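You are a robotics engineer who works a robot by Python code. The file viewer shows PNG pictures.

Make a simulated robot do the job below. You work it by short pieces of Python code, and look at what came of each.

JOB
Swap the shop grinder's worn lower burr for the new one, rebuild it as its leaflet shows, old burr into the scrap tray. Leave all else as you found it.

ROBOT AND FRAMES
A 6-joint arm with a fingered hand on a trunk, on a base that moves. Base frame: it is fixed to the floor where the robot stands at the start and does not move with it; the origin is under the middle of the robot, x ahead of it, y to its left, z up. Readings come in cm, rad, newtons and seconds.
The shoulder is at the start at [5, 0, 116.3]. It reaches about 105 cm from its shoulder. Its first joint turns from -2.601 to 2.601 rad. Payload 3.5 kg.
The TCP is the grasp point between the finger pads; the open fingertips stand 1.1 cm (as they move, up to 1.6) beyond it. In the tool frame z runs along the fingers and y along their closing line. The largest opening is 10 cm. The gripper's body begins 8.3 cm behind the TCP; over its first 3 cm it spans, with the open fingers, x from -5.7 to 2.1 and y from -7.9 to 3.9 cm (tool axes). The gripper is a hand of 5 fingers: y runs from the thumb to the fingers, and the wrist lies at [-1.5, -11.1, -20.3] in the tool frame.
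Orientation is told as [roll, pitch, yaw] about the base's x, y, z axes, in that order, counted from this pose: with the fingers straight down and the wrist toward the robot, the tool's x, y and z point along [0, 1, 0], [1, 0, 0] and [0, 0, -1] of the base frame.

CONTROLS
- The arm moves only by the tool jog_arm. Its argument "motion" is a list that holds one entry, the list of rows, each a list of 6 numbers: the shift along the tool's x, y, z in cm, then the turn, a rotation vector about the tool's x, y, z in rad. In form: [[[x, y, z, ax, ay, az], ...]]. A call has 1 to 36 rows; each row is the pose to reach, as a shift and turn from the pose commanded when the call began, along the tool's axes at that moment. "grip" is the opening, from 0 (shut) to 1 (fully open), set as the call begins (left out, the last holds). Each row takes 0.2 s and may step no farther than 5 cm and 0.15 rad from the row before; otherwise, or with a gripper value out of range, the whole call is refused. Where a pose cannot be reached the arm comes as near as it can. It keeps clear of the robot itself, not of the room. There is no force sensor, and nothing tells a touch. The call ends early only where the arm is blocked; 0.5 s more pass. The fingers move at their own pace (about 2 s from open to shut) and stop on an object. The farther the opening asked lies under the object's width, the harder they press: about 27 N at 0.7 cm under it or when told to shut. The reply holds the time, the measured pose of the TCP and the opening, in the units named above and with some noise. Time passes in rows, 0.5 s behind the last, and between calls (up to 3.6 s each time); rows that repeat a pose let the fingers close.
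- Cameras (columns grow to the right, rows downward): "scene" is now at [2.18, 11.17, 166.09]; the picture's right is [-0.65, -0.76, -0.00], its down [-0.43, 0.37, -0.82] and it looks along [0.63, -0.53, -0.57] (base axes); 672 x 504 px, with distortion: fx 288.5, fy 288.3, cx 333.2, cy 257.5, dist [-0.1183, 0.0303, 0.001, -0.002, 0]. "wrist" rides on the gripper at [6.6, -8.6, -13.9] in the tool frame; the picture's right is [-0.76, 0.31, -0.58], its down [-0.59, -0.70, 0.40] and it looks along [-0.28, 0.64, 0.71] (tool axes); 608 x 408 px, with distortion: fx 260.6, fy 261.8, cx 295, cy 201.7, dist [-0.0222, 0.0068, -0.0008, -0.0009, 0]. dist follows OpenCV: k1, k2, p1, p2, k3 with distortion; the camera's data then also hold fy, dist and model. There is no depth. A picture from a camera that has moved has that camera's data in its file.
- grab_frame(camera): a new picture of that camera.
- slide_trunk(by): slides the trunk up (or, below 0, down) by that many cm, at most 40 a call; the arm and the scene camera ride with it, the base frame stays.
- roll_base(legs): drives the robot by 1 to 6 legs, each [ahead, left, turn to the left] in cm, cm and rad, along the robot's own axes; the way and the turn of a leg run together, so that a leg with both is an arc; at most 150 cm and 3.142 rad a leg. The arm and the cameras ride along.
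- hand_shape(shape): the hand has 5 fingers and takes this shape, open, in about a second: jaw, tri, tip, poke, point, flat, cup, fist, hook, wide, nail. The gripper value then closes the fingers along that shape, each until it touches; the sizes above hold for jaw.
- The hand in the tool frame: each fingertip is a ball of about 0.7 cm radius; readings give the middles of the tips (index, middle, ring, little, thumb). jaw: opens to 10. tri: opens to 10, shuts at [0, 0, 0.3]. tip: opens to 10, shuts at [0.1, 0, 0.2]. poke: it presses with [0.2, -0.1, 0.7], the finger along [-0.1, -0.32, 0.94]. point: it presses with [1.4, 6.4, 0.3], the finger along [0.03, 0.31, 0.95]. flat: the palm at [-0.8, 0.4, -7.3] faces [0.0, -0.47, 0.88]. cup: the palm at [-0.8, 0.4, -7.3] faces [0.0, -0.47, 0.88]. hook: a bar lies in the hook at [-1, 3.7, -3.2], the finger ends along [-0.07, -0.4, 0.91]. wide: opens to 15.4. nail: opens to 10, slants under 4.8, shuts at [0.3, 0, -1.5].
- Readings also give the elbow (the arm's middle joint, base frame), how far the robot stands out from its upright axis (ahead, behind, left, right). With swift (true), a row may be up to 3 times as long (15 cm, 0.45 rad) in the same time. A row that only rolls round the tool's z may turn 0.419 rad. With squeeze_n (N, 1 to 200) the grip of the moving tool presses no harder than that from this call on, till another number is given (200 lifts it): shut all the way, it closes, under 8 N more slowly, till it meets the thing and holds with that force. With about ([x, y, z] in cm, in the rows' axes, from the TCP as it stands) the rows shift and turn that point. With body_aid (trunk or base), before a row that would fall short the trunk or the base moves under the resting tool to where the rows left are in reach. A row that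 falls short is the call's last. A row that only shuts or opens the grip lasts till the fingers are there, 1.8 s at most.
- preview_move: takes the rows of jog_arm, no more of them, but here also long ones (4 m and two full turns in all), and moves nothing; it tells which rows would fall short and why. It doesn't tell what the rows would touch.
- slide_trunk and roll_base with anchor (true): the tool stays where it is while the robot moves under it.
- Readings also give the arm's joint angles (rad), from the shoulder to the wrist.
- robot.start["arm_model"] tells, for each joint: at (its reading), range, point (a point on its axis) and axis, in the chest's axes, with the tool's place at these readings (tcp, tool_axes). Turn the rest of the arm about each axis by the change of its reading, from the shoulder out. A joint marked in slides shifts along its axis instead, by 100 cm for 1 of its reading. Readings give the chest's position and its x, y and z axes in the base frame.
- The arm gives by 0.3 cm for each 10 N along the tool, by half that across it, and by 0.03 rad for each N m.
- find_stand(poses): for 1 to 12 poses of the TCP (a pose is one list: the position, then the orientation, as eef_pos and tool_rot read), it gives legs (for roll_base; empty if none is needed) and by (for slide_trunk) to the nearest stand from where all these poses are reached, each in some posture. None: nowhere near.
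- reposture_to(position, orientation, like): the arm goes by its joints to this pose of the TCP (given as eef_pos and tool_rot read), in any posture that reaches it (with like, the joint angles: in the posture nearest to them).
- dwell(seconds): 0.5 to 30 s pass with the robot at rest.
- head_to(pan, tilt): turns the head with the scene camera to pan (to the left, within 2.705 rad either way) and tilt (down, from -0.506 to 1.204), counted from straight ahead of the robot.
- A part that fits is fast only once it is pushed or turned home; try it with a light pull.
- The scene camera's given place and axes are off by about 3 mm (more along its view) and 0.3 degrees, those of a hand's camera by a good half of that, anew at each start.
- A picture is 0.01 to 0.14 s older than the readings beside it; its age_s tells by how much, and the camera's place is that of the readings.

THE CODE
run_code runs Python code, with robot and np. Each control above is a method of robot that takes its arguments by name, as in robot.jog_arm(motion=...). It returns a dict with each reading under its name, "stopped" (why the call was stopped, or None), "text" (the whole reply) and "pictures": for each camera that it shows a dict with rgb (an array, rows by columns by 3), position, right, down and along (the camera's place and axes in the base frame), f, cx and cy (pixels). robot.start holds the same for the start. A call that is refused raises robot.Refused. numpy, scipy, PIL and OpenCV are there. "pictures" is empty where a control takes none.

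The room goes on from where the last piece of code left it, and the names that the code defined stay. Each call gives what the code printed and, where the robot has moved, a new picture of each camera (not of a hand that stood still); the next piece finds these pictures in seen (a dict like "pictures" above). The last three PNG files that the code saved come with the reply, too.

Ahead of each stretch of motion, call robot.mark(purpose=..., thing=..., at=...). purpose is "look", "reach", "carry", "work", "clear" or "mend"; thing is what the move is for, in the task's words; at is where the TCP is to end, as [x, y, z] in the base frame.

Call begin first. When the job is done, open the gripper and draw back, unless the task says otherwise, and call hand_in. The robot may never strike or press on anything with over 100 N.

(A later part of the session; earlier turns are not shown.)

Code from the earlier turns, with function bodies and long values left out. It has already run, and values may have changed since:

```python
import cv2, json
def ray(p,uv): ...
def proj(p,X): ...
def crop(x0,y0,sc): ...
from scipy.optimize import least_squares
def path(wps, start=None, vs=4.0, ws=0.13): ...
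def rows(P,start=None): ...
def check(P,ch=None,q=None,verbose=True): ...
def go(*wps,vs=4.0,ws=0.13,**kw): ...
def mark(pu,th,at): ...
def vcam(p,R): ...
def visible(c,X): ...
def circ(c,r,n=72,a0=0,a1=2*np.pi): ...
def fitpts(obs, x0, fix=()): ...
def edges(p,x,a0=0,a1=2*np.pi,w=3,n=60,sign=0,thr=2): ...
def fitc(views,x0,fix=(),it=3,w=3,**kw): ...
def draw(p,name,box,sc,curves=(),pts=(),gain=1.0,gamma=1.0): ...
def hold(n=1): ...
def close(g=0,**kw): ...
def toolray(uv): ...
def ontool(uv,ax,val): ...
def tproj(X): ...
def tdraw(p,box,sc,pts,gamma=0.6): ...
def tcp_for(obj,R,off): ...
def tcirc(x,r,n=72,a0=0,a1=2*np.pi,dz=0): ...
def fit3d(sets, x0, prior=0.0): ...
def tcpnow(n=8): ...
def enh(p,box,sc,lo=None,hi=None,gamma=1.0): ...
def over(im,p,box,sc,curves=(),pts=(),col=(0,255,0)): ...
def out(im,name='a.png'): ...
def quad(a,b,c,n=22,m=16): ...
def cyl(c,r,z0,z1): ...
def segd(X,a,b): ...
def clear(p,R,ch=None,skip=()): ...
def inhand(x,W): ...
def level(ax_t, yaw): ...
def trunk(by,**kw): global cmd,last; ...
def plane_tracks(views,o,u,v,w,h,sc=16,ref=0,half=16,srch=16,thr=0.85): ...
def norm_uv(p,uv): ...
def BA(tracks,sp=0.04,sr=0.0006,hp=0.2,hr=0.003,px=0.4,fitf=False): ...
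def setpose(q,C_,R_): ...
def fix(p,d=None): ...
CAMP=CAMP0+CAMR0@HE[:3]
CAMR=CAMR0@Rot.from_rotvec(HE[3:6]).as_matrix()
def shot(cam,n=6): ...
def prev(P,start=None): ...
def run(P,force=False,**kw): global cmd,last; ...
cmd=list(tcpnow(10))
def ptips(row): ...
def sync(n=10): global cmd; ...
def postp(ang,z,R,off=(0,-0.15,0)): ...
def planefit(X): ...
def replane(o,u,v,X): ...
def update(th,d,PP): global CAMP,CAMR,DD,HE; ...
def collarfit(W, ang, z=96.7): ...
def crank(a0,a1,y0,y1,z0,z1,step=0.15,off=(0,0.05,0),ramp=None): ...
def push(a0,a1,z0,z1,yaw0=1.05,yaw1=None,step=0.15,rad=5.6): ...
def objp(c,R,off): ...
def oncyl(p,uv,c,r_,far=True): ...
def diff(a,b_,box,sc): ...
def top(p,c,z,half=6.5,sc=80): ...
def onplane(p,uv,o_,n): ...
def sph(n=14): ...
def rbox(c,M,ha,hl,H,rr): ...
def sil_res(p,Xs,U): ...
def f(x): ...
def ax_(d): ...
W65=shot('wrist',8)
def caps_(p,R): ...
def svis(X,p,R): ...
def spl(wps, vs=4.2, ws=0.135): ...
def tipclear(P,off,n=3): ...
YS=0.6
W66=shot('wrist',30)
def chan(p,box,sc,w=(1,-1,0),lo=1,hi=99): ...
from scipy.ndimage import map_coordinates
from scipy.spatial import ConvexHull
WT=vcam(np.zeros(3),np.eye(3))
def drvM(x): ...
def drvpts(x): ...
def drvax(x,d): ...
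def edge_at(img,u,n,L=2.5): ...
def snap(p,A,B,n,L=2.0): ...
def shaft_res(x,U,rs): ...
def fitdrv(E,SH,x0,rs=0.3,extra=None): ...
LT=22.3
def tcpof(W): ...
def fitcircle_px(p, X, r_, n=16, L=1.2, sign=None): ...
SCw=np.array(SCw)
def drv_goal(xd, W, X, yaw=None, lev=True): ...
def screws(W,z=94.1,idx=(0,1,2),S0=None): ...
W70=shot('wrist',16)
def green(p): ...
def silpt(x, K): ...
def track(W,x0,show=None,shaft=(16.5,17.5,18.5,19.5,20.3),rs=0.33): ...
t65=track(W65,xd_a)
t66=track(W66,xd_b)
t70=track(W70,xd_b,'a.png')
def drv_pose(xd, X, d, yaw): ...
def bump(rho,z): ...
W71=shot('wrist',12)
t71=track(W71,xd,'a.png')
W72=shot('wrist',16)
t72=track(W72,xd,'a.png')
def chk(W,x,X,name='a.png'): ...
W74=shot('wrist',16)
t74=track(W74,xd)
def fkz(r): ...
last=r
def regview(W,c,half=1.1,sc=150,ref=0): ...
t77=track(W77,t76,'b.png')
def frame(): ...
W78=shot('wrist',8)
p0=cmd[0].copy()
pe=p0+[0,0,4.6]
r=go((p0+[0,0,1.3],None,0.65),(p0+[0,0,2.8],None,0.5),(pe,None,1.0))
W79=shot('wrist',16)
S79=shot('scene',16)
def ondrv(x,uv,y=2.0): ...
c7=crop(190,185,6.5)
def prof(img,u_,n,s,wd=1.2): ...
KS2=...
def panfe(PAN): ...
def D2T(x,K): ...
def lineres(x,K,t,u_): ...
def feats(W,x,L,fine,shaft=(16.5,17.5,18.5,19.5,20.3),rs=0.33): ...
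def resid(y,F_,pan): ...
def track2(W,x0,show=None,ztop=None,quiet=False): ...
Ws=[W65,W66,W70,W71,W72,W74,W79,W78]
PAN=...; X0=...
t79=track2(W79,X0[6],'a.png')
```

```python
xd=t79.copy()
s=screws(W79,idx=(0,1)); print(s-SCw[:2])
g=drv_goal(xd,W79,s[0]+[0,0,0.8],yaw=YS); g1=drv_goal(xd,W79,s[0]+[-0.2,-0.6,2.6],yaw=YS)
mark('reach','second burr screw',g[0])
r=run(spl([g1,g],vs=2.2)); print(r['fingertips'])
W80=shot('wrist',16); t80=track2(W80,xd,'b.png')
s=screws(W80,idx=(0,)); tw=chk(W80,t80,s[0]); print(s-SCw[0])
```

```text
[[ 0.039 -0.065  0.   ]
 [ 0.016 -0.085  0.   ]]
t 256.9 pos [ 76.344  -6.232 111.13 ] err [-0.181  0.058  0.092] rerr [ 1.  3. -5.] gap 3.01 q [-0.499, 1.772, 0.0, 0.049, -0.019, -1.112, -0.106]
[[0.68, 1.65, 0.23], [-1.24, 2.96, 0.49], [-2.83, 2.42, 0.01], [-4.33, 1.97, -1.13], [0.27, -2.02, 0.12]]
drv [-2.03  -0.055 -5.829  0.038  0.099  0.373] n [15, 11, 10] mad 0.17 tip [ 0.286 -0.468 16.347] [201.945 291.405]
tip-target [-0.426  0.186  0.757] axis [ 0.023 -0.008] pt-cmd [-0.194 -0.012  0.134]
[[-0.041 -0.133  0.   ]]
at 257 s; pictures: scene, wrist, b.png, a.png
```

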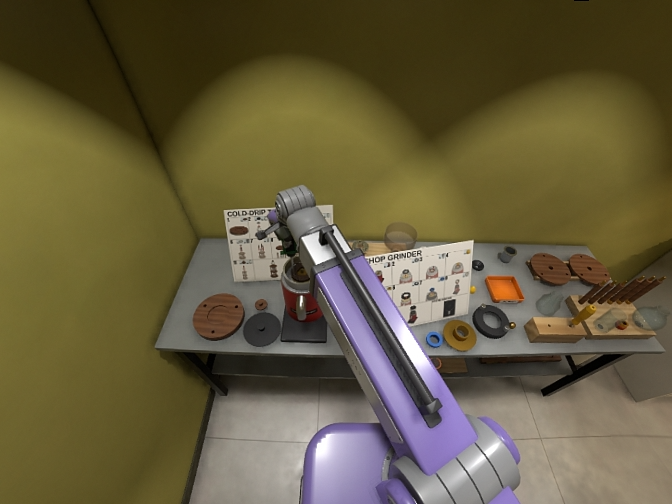

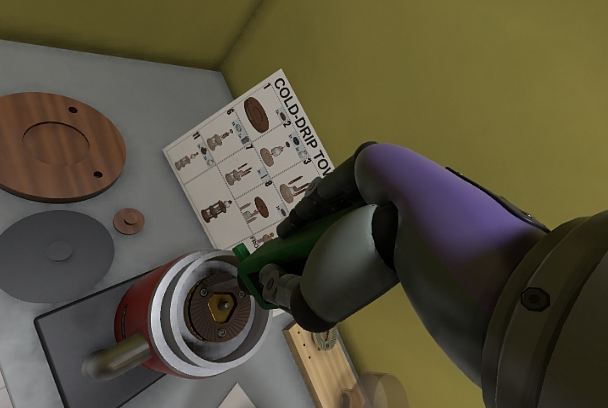

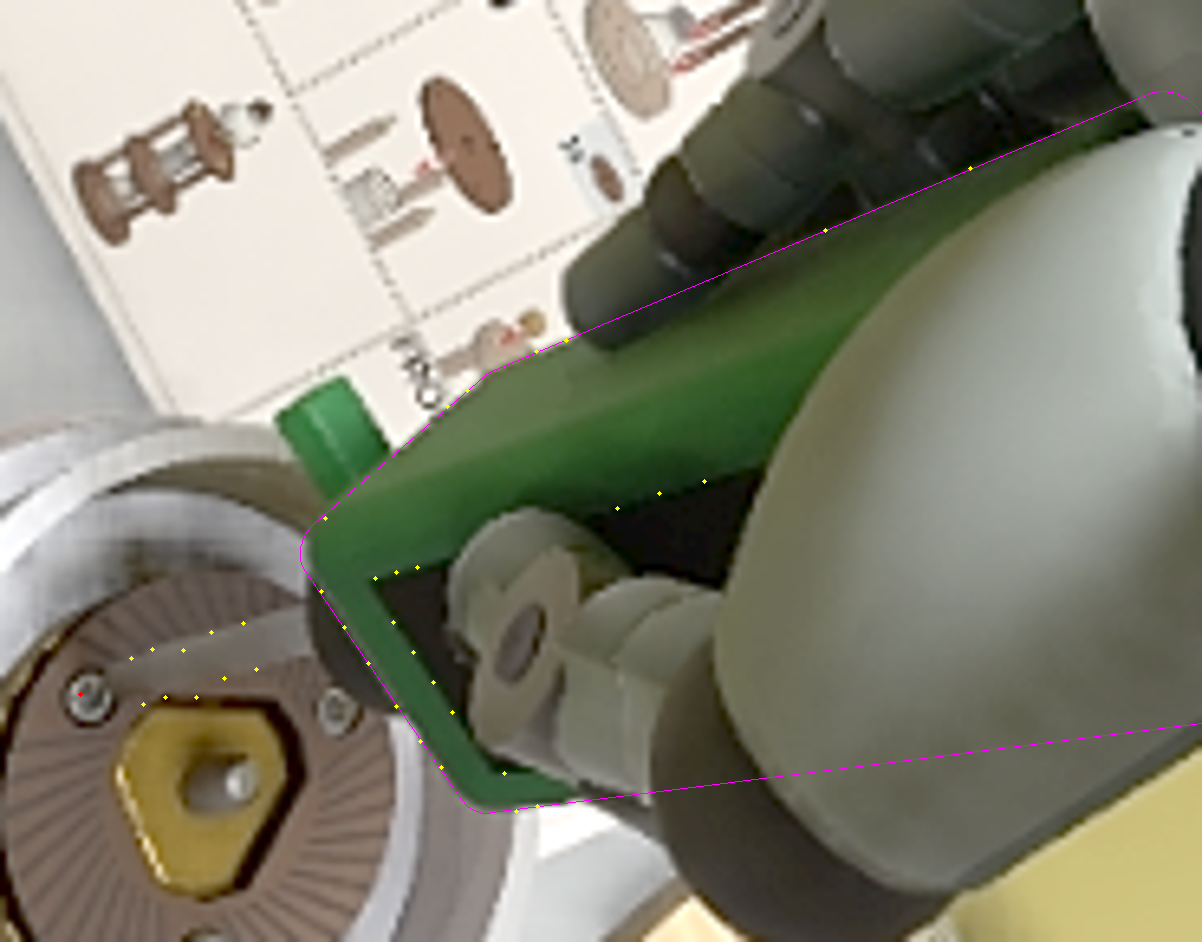

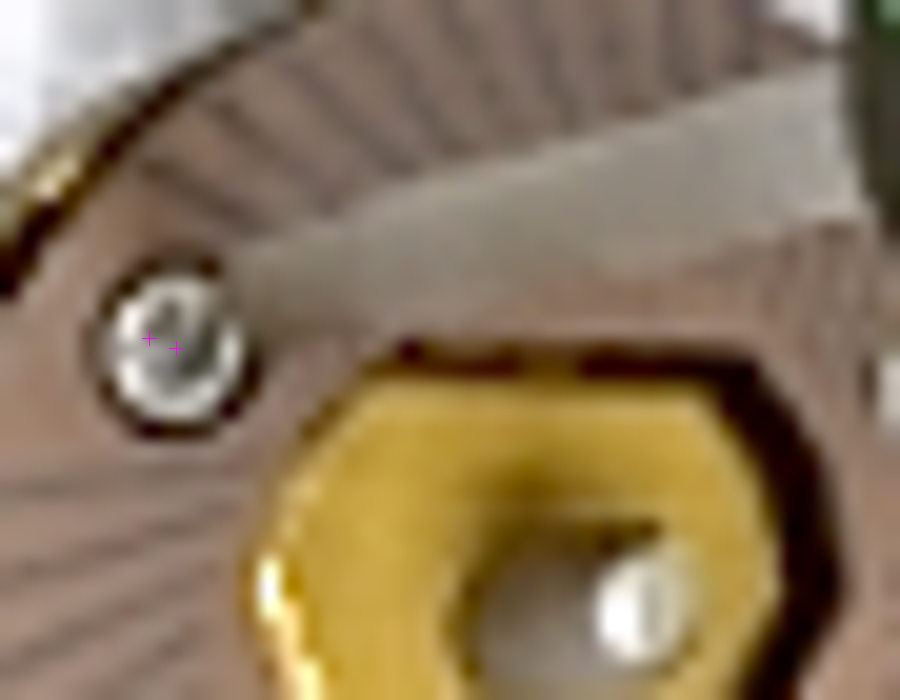

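```python
tw=chk(W80,t79,s[0])
g=drv_goal(t79,W80,s[0]+[0,0,0.12],lev=False); print(g[0]-cmd[0])
r=go((g[0]+[0,0,0.3],g[1]),(g[0],g[1])); print(r['fingertips'])
W81=shot('wrist',16)
s=screws(W81,idx=(0,1)); print(s-SCw[:2]); tw=chk(W81,t79,s[0])
```

```text
tip-target [-0.189  0.152  0.829] axis [ 0.002 -0.006] pt-cmd [-0.194 -0.012  0.134]
[ 0.189 -0.152 -0.709]
t 257.7 pos [ 76.642  -6.499 110.32 ] err [-0.073 -0.056 -0.009] rerr [ 5.  2. -3.] gap 3.01 q [-0.492, 1.756, 0.0, 0.049, -0.014, -1.096, -0.112]
[[0.68, 1.65, 0.23], [-1.24, 2.96, 0.49], [-2.83, 2.42, 0.01], [-4.33, 1.97, -1.13], [0.27, -2.02, 0.12]]
[[-0.036 -0.072  0.   ]
 [-0.031 -0.108  0.   ]]
tip-target [ 0.126 -0.002  0.159] axis [ 0.003 -0.007] pt-cmd [-0.056  0.026  0.174]
at 258 s; pictures: scene, wrist, a.png
```

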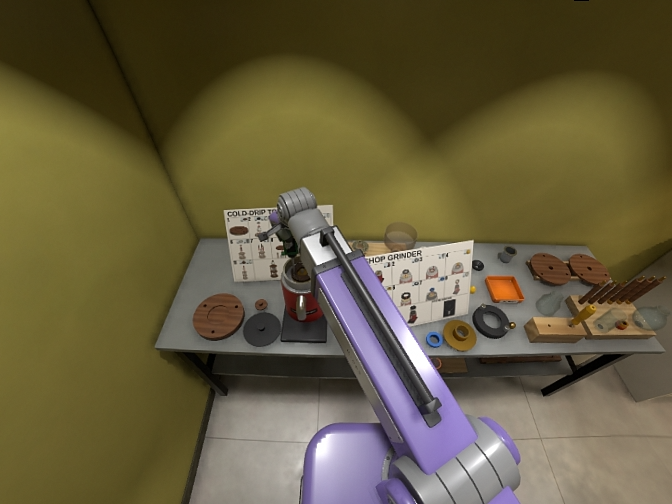

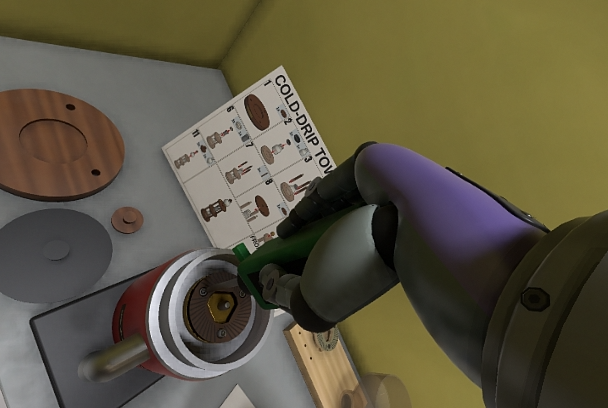

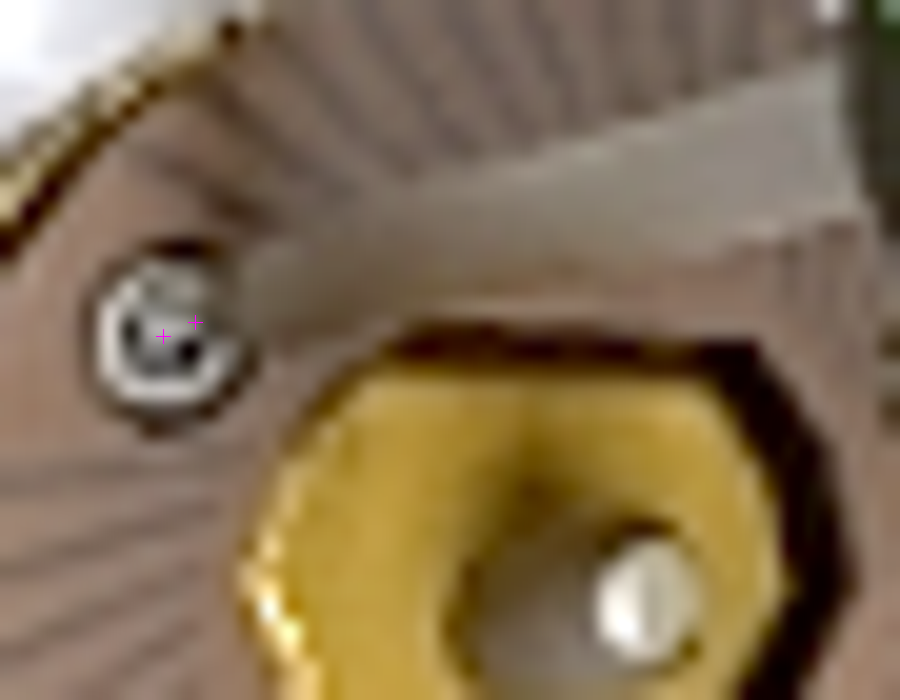

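```python
p0=cmd[0]+[-0.1,-0.02,0]; pe=p0+[0,0,-1.35]
mark('work','second burr screw',pe)
ims=[]
r=run(path([(p0+[0,0,-0.15],None),(p0+[0,0,-0.45],None),(pe,None,0.5)])+[(pe,cmd[1])]*2); print(r['fingertips']); ims.append(frame())
for k in range(2):
    z=fkz(last); pe=np.r_[cmd[0][:2],max(cmd[0][2],z-0.9)]; r=run(path([(pe,None)])+[(pe,cmd[1])],force=True); print(r['fingertips']); ims.append(frame())
ims.append(frame())
out(np.vstack([np.hstack([enh(w,(180,250,280,340),7,lo=10,hi=170,gamma=0.7) for w in ims[i:i+2]]) for i in (0,2)]),'a.png')
out(np.hstack([regview(w,SCw[0]+[0.04,0,0],ref=1) for w in [W81]+ims[:3]]),'b.png')
```

```text
t 259.1 pos [ 76.68   -6.519 110.14 ] err [ 0.065 -0.056  1.161] rerr [ -1. -13.  -3.] gap 3.17 q [-0.497, 1.749, 0.0, 0.047, -0.03, -1.079, -0.11]
[[0.68, 1.65, 0.23], [-1.32, 2.87, 0.54], [-2.79, 2.34, -0.04], [-4.33, 1.97, -1.13], [0.4, -1.89, -0.02]]
t 259.7 pos [ 76.493  -6.418 110.29 ] err [-0.122  0.045  1.05 ] rerr [-2. -9. -2.] gap 3.17 q [-0.497, 1.752, 0.0, 0.047, -0.03, -1.084, -0.108]
[[0.68, 1.65, 0.23], [-1.32, 2.87, 0.54], [-2.79, 2.34, -0.04], [-4.33, 1.97, -1.13], [0.4, -1.78, 0.06]]
t 260.6 pos [ 76.648  -6.518 110.38 ] err [ 0.033 -0.055  0.99 ] rerr [-2. -9. -2.] gap 3.16 q [-0.496, 1.752, 0.0, 0.047, -0.028, -1.084, -0.11]
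[[0.68, 1.65, 0.23], [-1.32, 2.87, 0.54], [-2.79, 2.34, -0.04], [-4.33, 1.97, -1.13], [0.4, -1.78, 0.06]]
at 261 s; pictures: scene, wrist, a.png, b.png
```

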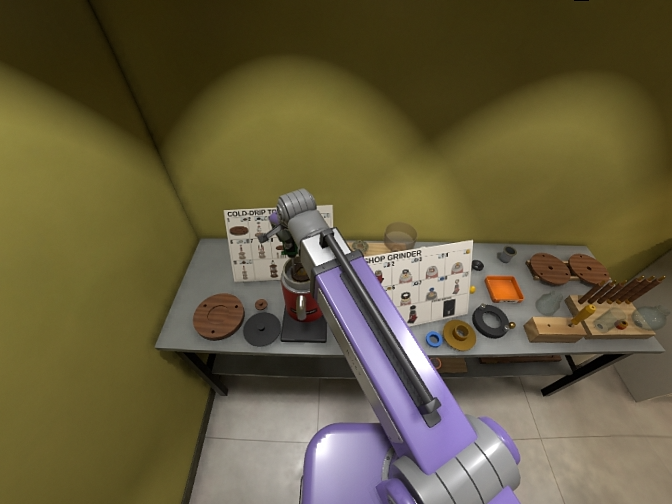

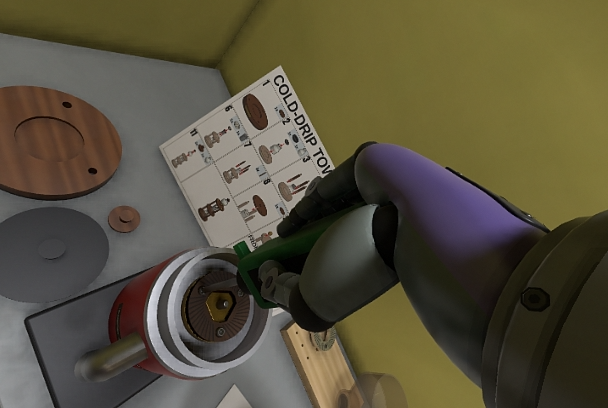

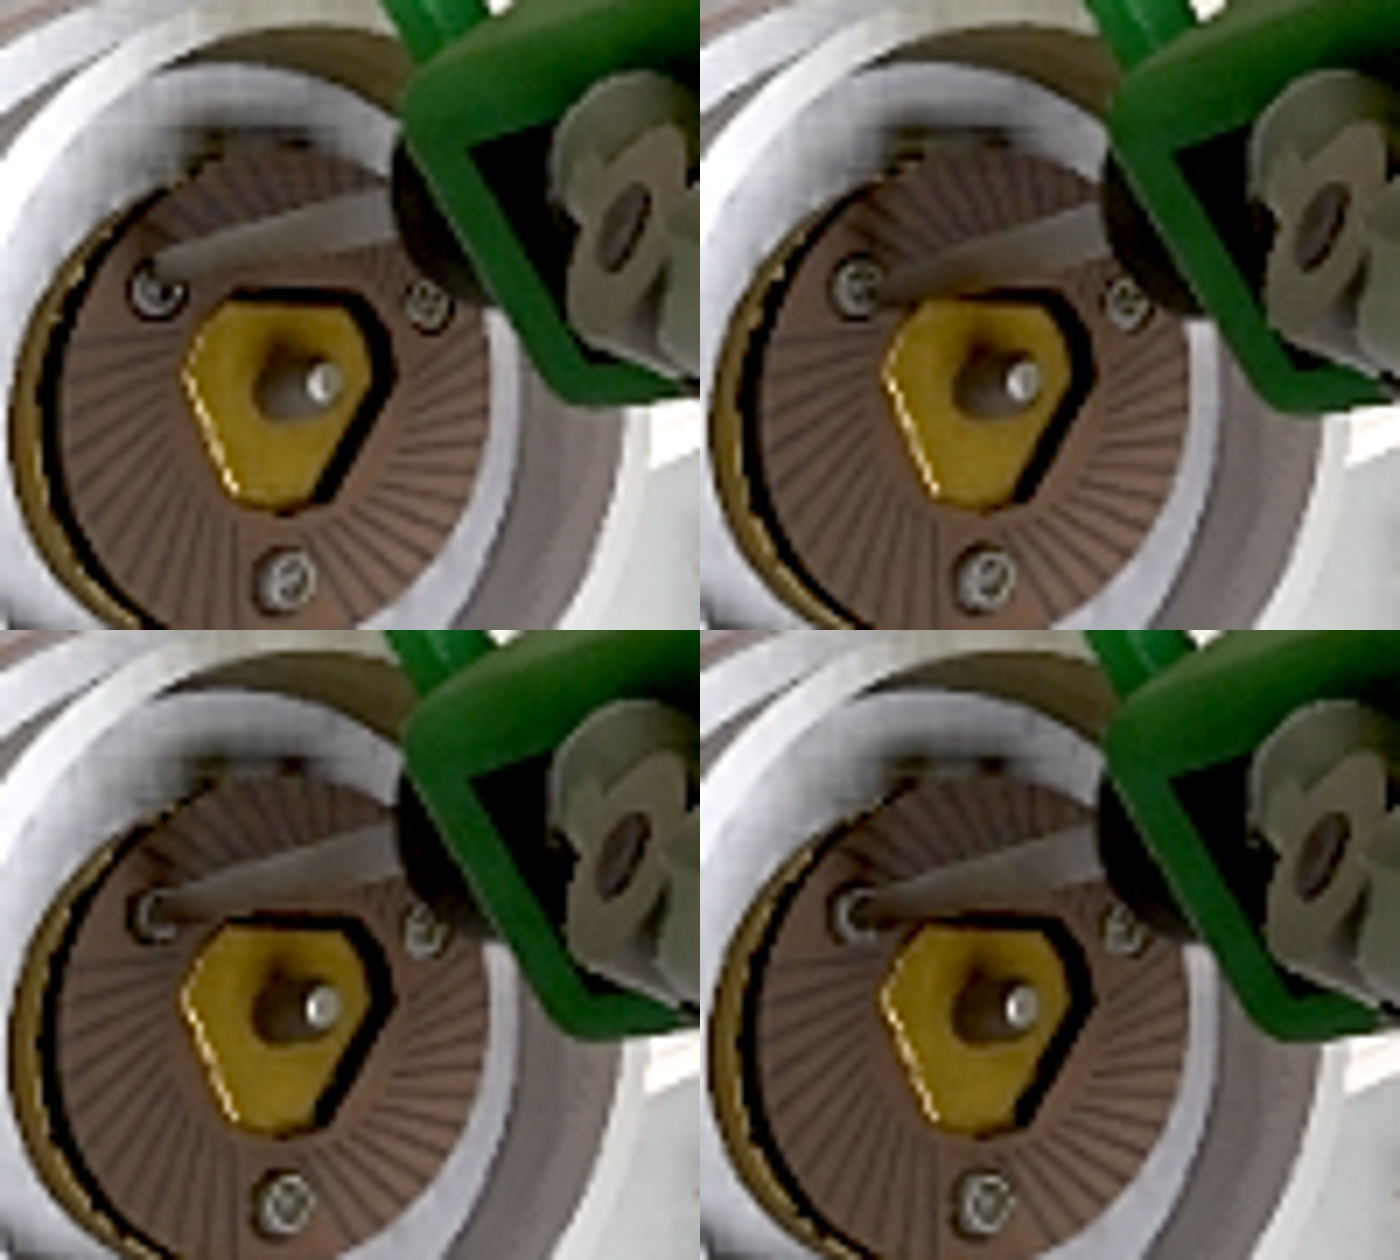

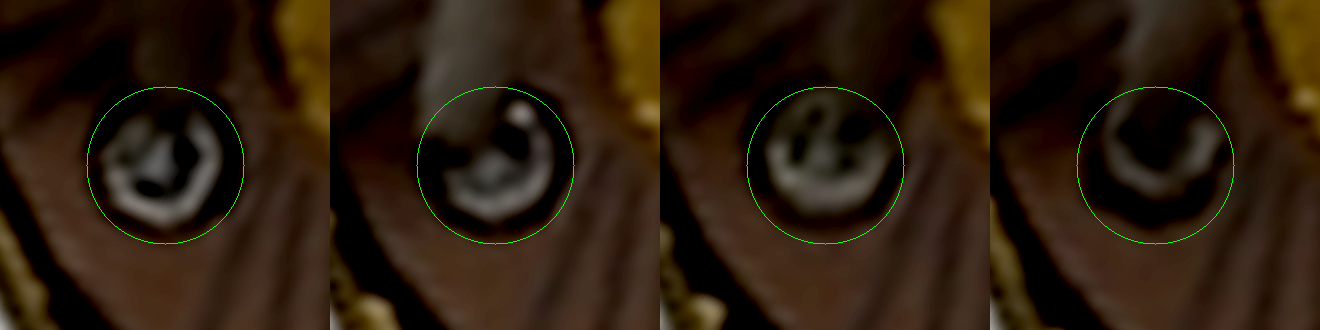

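```python
f0=frame()
p0=cmd[0].copy(); pe=p0+[0,0,3.6]
mark('carry','second burr screw',pe)
r=go((p0+[0,0,1.0],None,0.5),(p0+[0,0,2.2],None,0.4),(pe,None,0.7)); print(r['fingertips'])
W82=shot('wrist',16); S82=shot('scene',16)
out(enh(W82,(170,245,290,345),10,gamma=0.7),'a.png')
out(np.hstack([regview(w,SCw[0]+[0.04,0,0],ref=1) for w in [W81,ims[3],f0,W82]]),'b.png')
```

```text
t 266.7 pos [ 76.555  -6.556 113.08 ] err [-0.06  -0.093  0.09 ] rerr [-5.  1. -3.] gap 3.06 q [-0.494, 1.808, 0.0, 0.054, -0.023, -1.15, -0.115]
[[0.68, 1.65, 0.23], [-1.32, 2.87, 0.54], [-2.79, 2.34, -0.04], [-4.33, 1.97, -1.13], [0.4, -1.9, 0.04]]
at 267 s; pictures: scene, wrist, a.png, b.png
```

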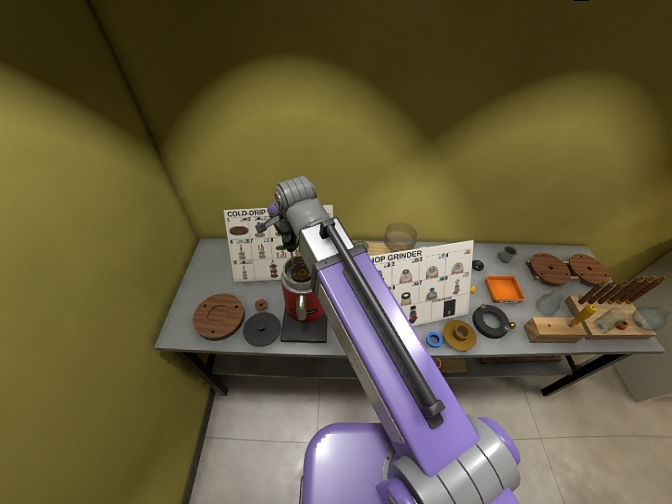

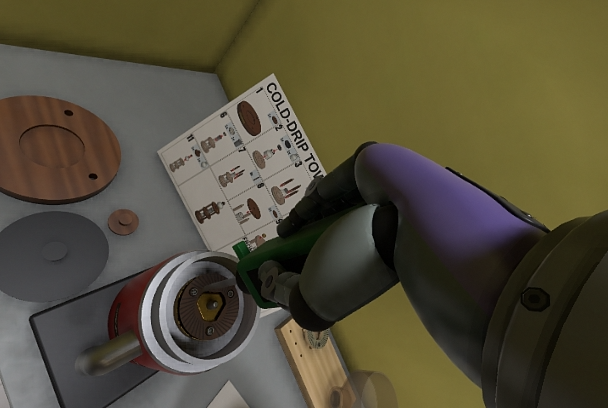

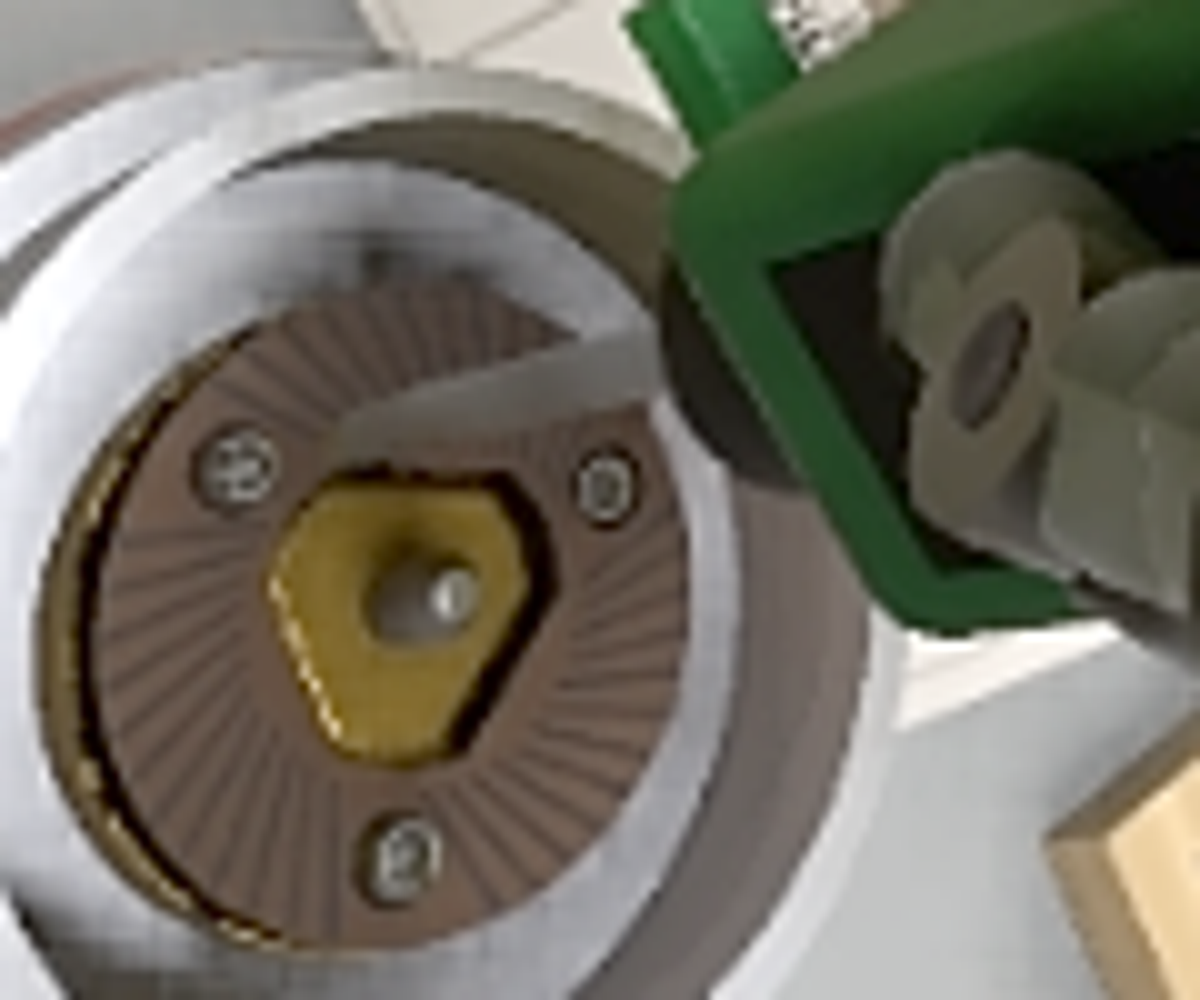

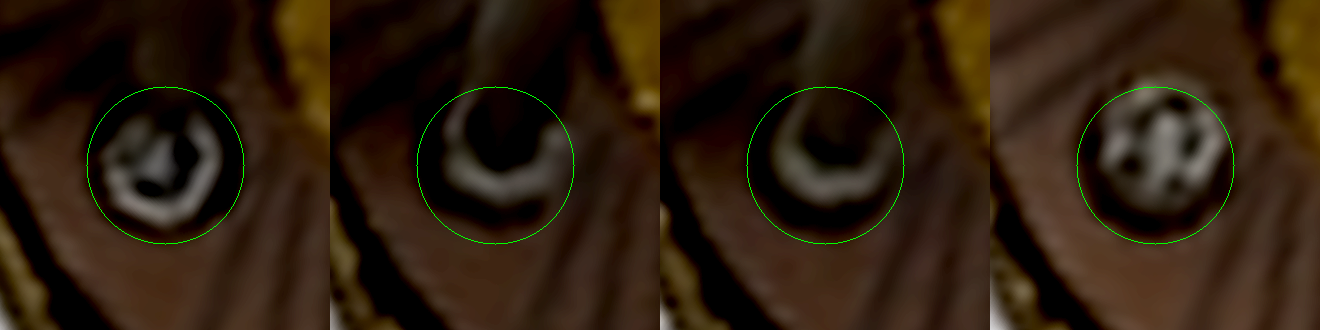

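```python
t82=track2(W82,t79,'b.png'); s=screws(W82,idx=(1,)); print(s-SCw[1])
xd=t82.copy()
g=drv_goal(xd,W82,s[0]+[0,0,0.7],yaw=YS); g1=drv_goal(xd,W82,s[0]+[-0.5,0.4,2.2],yaw=YS)
tw=chk(W82,t82,s[0])
P=spl([g1,g],vs=2.2)
for p,R in P: print(p+R@drvax(xd,LT))
```

```text
drv [-2.033 -0.116 -5.925  0.039  0.113  0.427] n [17, 10, 10] mad 0.1 tip [ 0.591 -0.423 16.218] [200.162 289.465]
[[ 0.04  -0.098  0.   ]]
tip-target [-4.494  2.43   2.889] axis [ 0.025 -0.015] pt-cmd [ 0.092 -0.105  0.204]
[78.771 -8.225 96.681]
[80.631 -9.211 96.218]
[81.366 -9.765 94.593]
at 267 s; pictures: b.png, a.png
```

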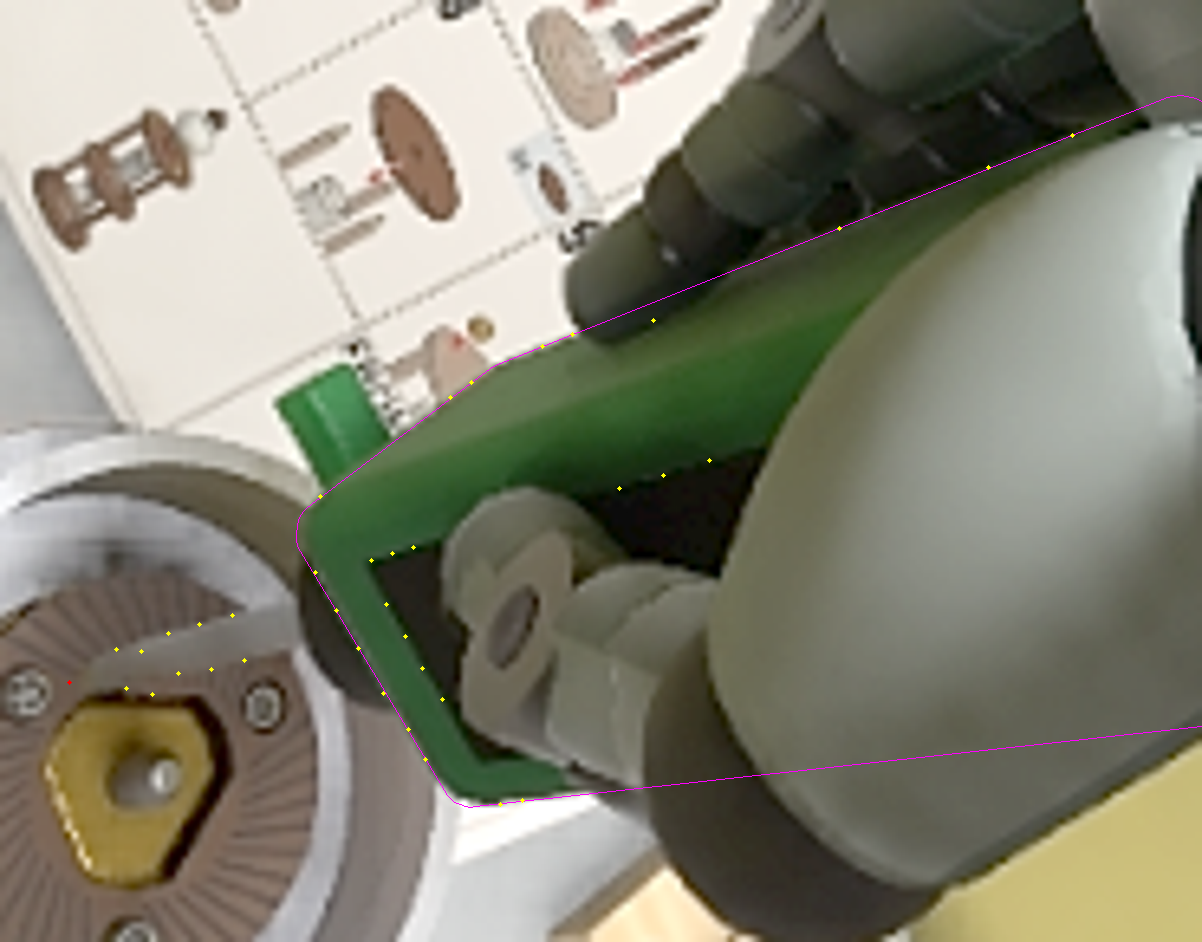

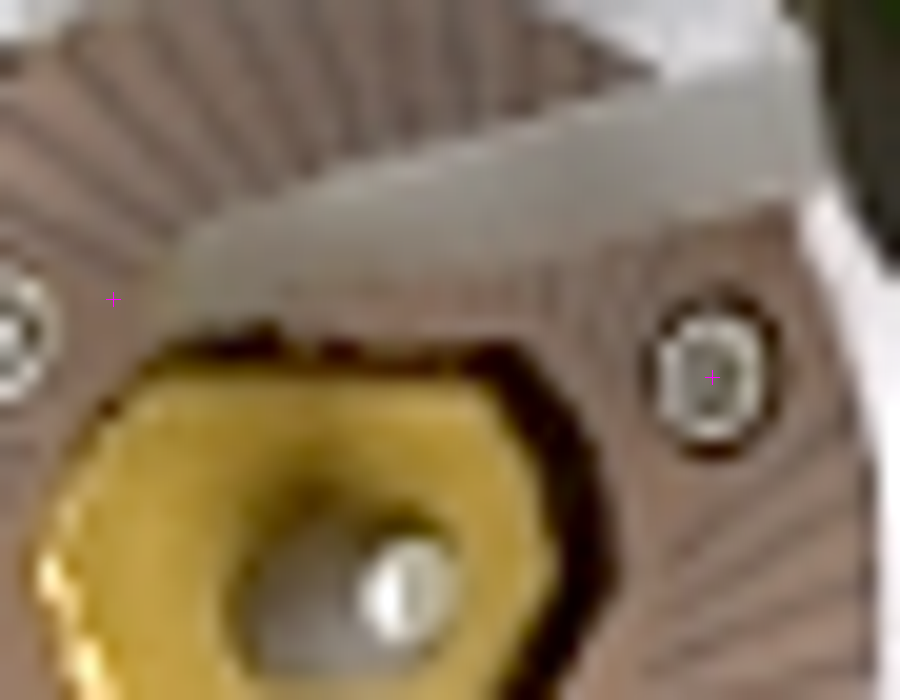

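```python
def settip(x,uv):
    g0=drvax(x,6.0)
    def mk(v):
        y=np.array(x,float); y[3:5]+=v; y[:3]+=g0-drvax(y,6.0); return y
    return mk(least_squares(lambda v:tproj(drvax(mk(v),LT))-uv,[0,0]).x)
xd=settip(t82,(201.3,289.4)); print(xd,drvax(xd,LT))
g=drv_goal(xd,W82,s[0]+[0,0,0.5],yaw=YS); g1=drv_goal(xd,W82,s[0]+[-0.5,0.4,2.2],yaw=YS)
mark('reach','third burr screw',g[0])
r=run(spl([g1,g],vs=2.0)); print(r['fingertips'])
W83=shot('wrist',20)
s=screws(W83,idx=(1,)); print(s-SCw[1]); tw=chk(W83,xd,s[0]); t83=track2(W83,xd)
out(enh(W83,(170,245,290,345),10,gamma=0.7),'b.png')
```

```text
[-1.993 -0.142 -5.93   0.033  0.108  0.427] [ 0.483 -0.355 16.231]
t 267.7 pos [ 80.829  -8.909 110.52 ] err [ 0.122 -0.26  -0.063] rerr [ 1.  3. -2.] gap 3.04 q [-0.424, 1.751, 0.0, 0.073, 0.014, -1.08, -0.195]
[[0.68, 1.65, 0.23], [-1.32, 2.87, 0.54], [-2.79, 2.34, -0.04], [-4.33, 1.97, -1.13], [0.4, -1.9, 0.04]]
[[ 0.008 -0.106  0.   ]]
tip-target [ 0.123 -0.027  0.409] axis [-0.001 -0.003] pt-cmd [ 0.169 -0.196  0.116]
drv [-2.083 -0.062 -5.8    0.039  0.116  0.426] n [15, 11, 10] mad 0.12 tip [ 0.598 -0.371 16.336] [200.02  289.169]
at 268 s; pictures: scene, wrist, a.png, b.png
```

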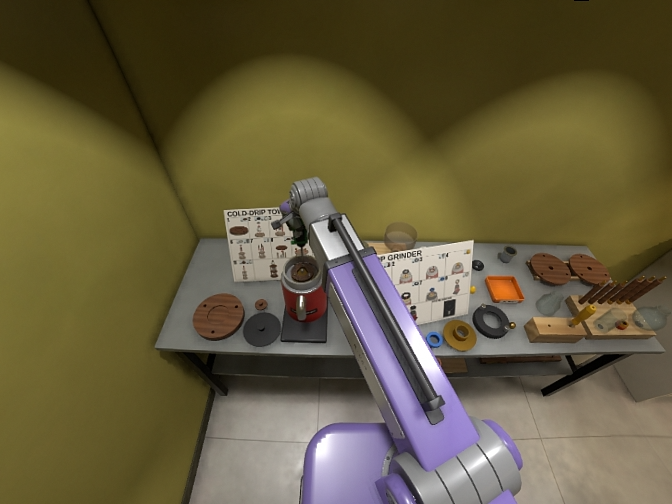

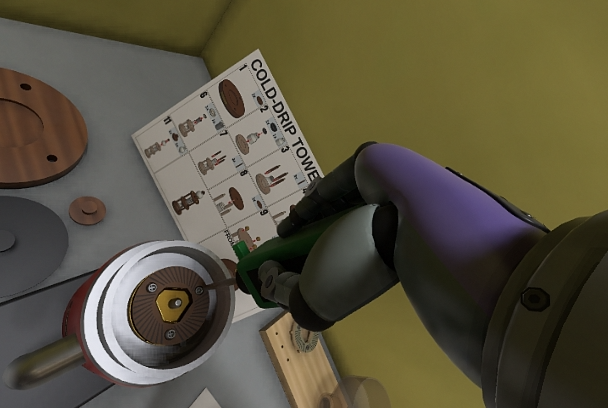

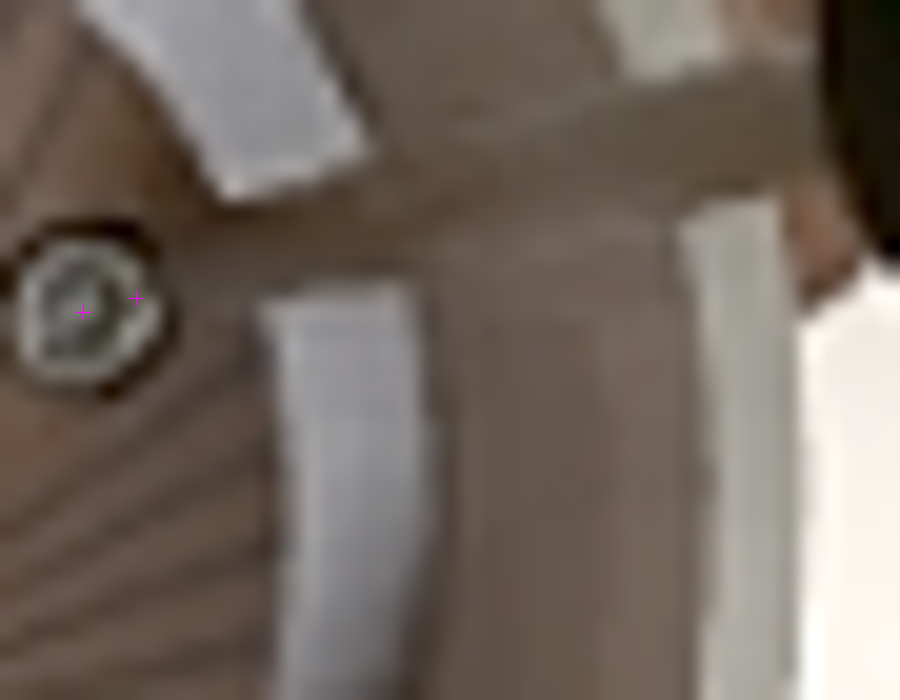

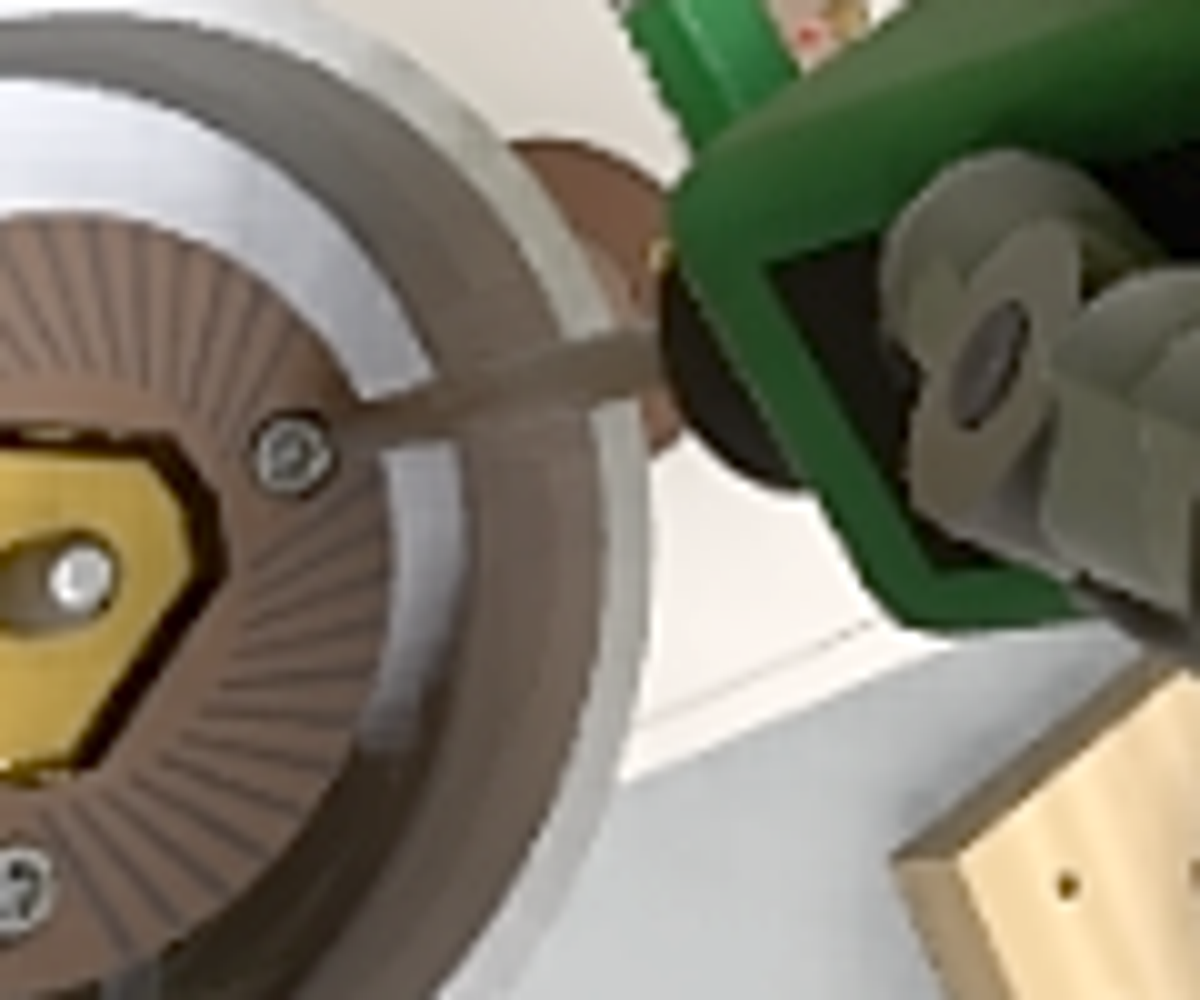

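```python
xd=settip(xd,(202.0,288.4)); tw=chk(W83,xd,s[0])
g=drv_goal(xd,W83,s[0]+[0,0,0.05],lev=False); print(g[0]-cmd[0])
r=go((g[0]+[0,0,0.2],g[1]),(g[0],g[1])); print(r['fingertips'])
W84=shot('wrist',20)
s=screws(W84,idx=(1,)); print(s-SCw[1]); 
def chk(W,x,X,name='a.png'):
    pt,Rt=tcpof(W); tw=pt+Rt@drvax(x,LT); print('tip-target',tw-X,'axis',(Rt@drvM(x)[:,2])[:2],'pt-cmd',pt-cmd[0])
    u_=proj(W,tw).round().astype(int); bx=np.array((u_[0]-12,u_[1]-18,u_[0]+36,u_[1]+14)); im=enh(W,bx,22,gamma=0.7); out(over(im,W,bx,22,pts=[tw,X]),name); print(bx); return tw
tw=chk(W84,xd,s[0])
```

```text
tip-target [0.234 0.035 0.41 ] axis [-0.008 -0.007] pt-cmd [ 0.169 -0.196  0.116]
[-0.234 -0.035 -0.36 ]
t 268.4 pos [ 80.636  -8.747 110.25 ] err [ 0.162 -0.064  0.027] rerr [-1.  1. -4.] gap 3.04 q [-0.429, 1.744, 0.0, 0.07, 0.009, -1.075, -0.188]
[[0.68, 1.65, 0.23], [-1.32, 2.87, 0.54], [-2.79, 2.34, -0.04], [-4.33, 1.97, -1.13], [0.4, -1.9, 0.04]]
[[ 0.029 -0.055  0.   ]]
tip-target [-0.067  0.112  0.019] axis [-0.008 -0.007] pt-cmd [ 0.127 -0.029  0.086]
[190 270 238 302]
at 268 s; pictures: scene, wrist, a.png
```

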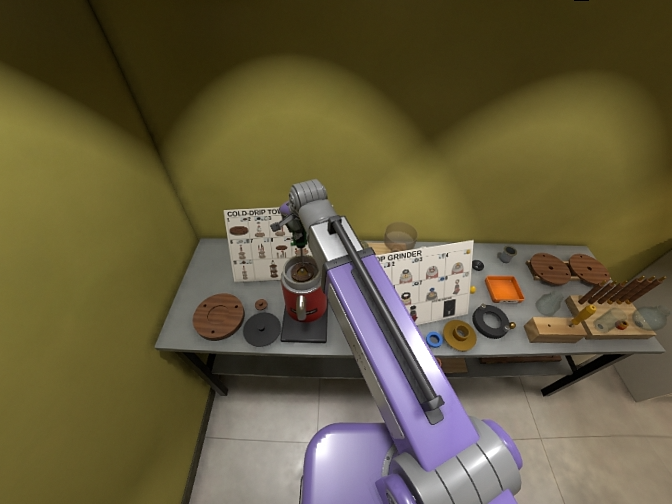

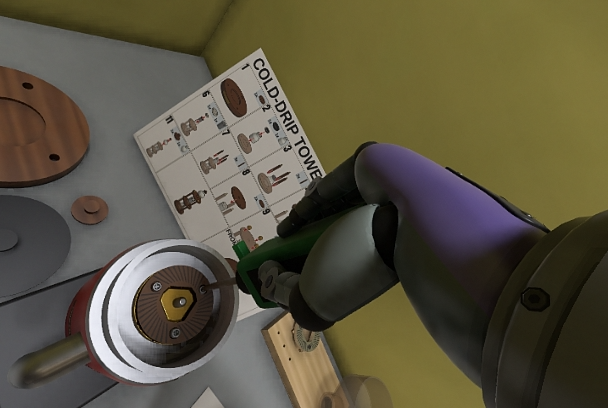

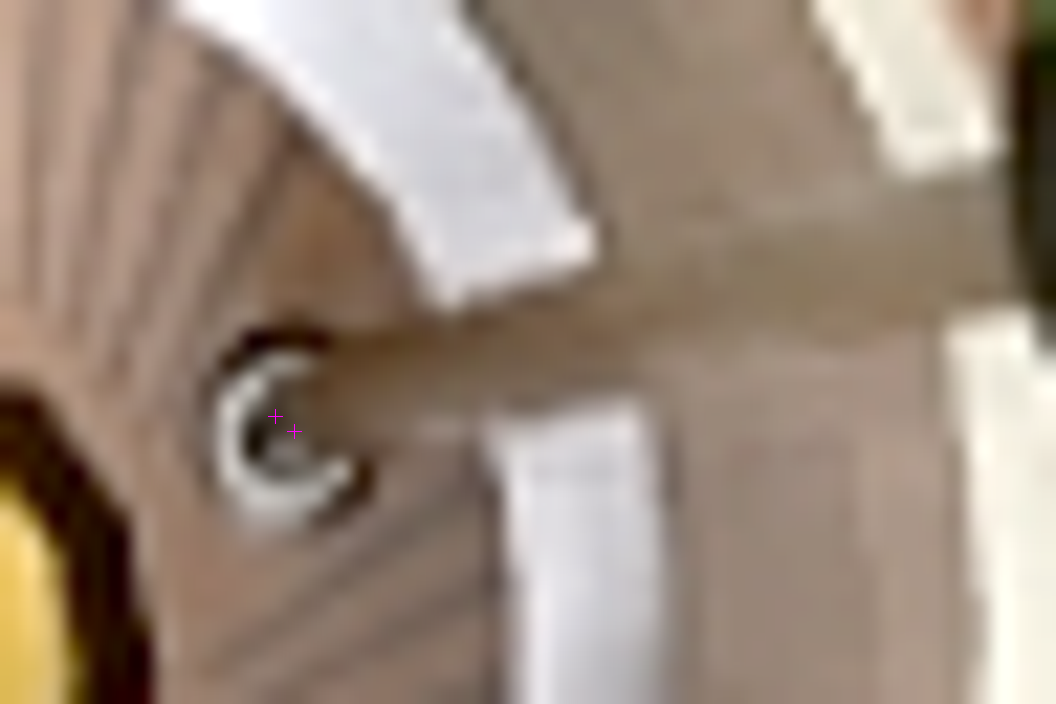

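```python
p0=cmd[0]+[0.03,-0.08,0]; pe=p0+[0,0,-1.15]
mark('work','third burr screw',pe)
r=run(path([(p0+[0,0,-0.3],None),(pe,None,0.45),(pe+[0,0,0.05],None,0.02),(pe+[0,0,0.45],None,0.045)])); print(r['fingertips']); f0=frame()
p0=cmd[0].copy(); pe=p0+[0,0,4.0]
mark('clear','power driver off the screw',pe)
r=go((p0+[0,0,1.2],None,0.6),(pe,None,1.4)); print(r['fingertips'])
W85=shot('wrist',16); S85=shot('scene',16)
out(enh(W85,(140,245,260,345),10,gamma=0.7),'a.png')
out(np.hstack([enh(w,(180,270,220,305),12,gamma=0.7) for w in [W83,f0,W85]]),'b.png')
t85=track2(W85,xd,'c.png')
```

```text
t 271.5 pos [ 80.326  -8.724 110.38 ] err [-0.177  0.039  0.857] rerr [  2. -11.  -3.] gap 3.11 q [-0.431, 1.744, 0.0, 0.068, 0.003, -1.063, -0.188]
[[0.68, 1.65, 0.23], [-1.32, 2.87, 0.54], [-2.79, 2.34, -0.04], [-4.33, 1.97, -1.13], [0.43, -1.8, -0.07]]
t 273.1 pos [ 80.636  -8.82  113.62 ] err [ 0.133 -0.057  0.097] rerr [-2.  2. -3.] gap 3.06 q [-0.428, 1.805, 0.0, 0.077, 0.009, -1.134, -0.188]
[[0.68, 1.65, 0.23], [-1.32, 2.87, 0.54], [-2.79, 2.34, -0.04], [-4.33, 1.97, -1.13], [0.34, -1.91, 0.11]]
drv [-2.061 -0.14  -5.934  0.038  0.117  0.429] n [17, 10, 10] mad 0.11 tip [ 0.645 -0.402 16.2  ] [199.896 289.013]
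at 273 s; pictures: scene, wrist, a.png, b.png, c.png
```

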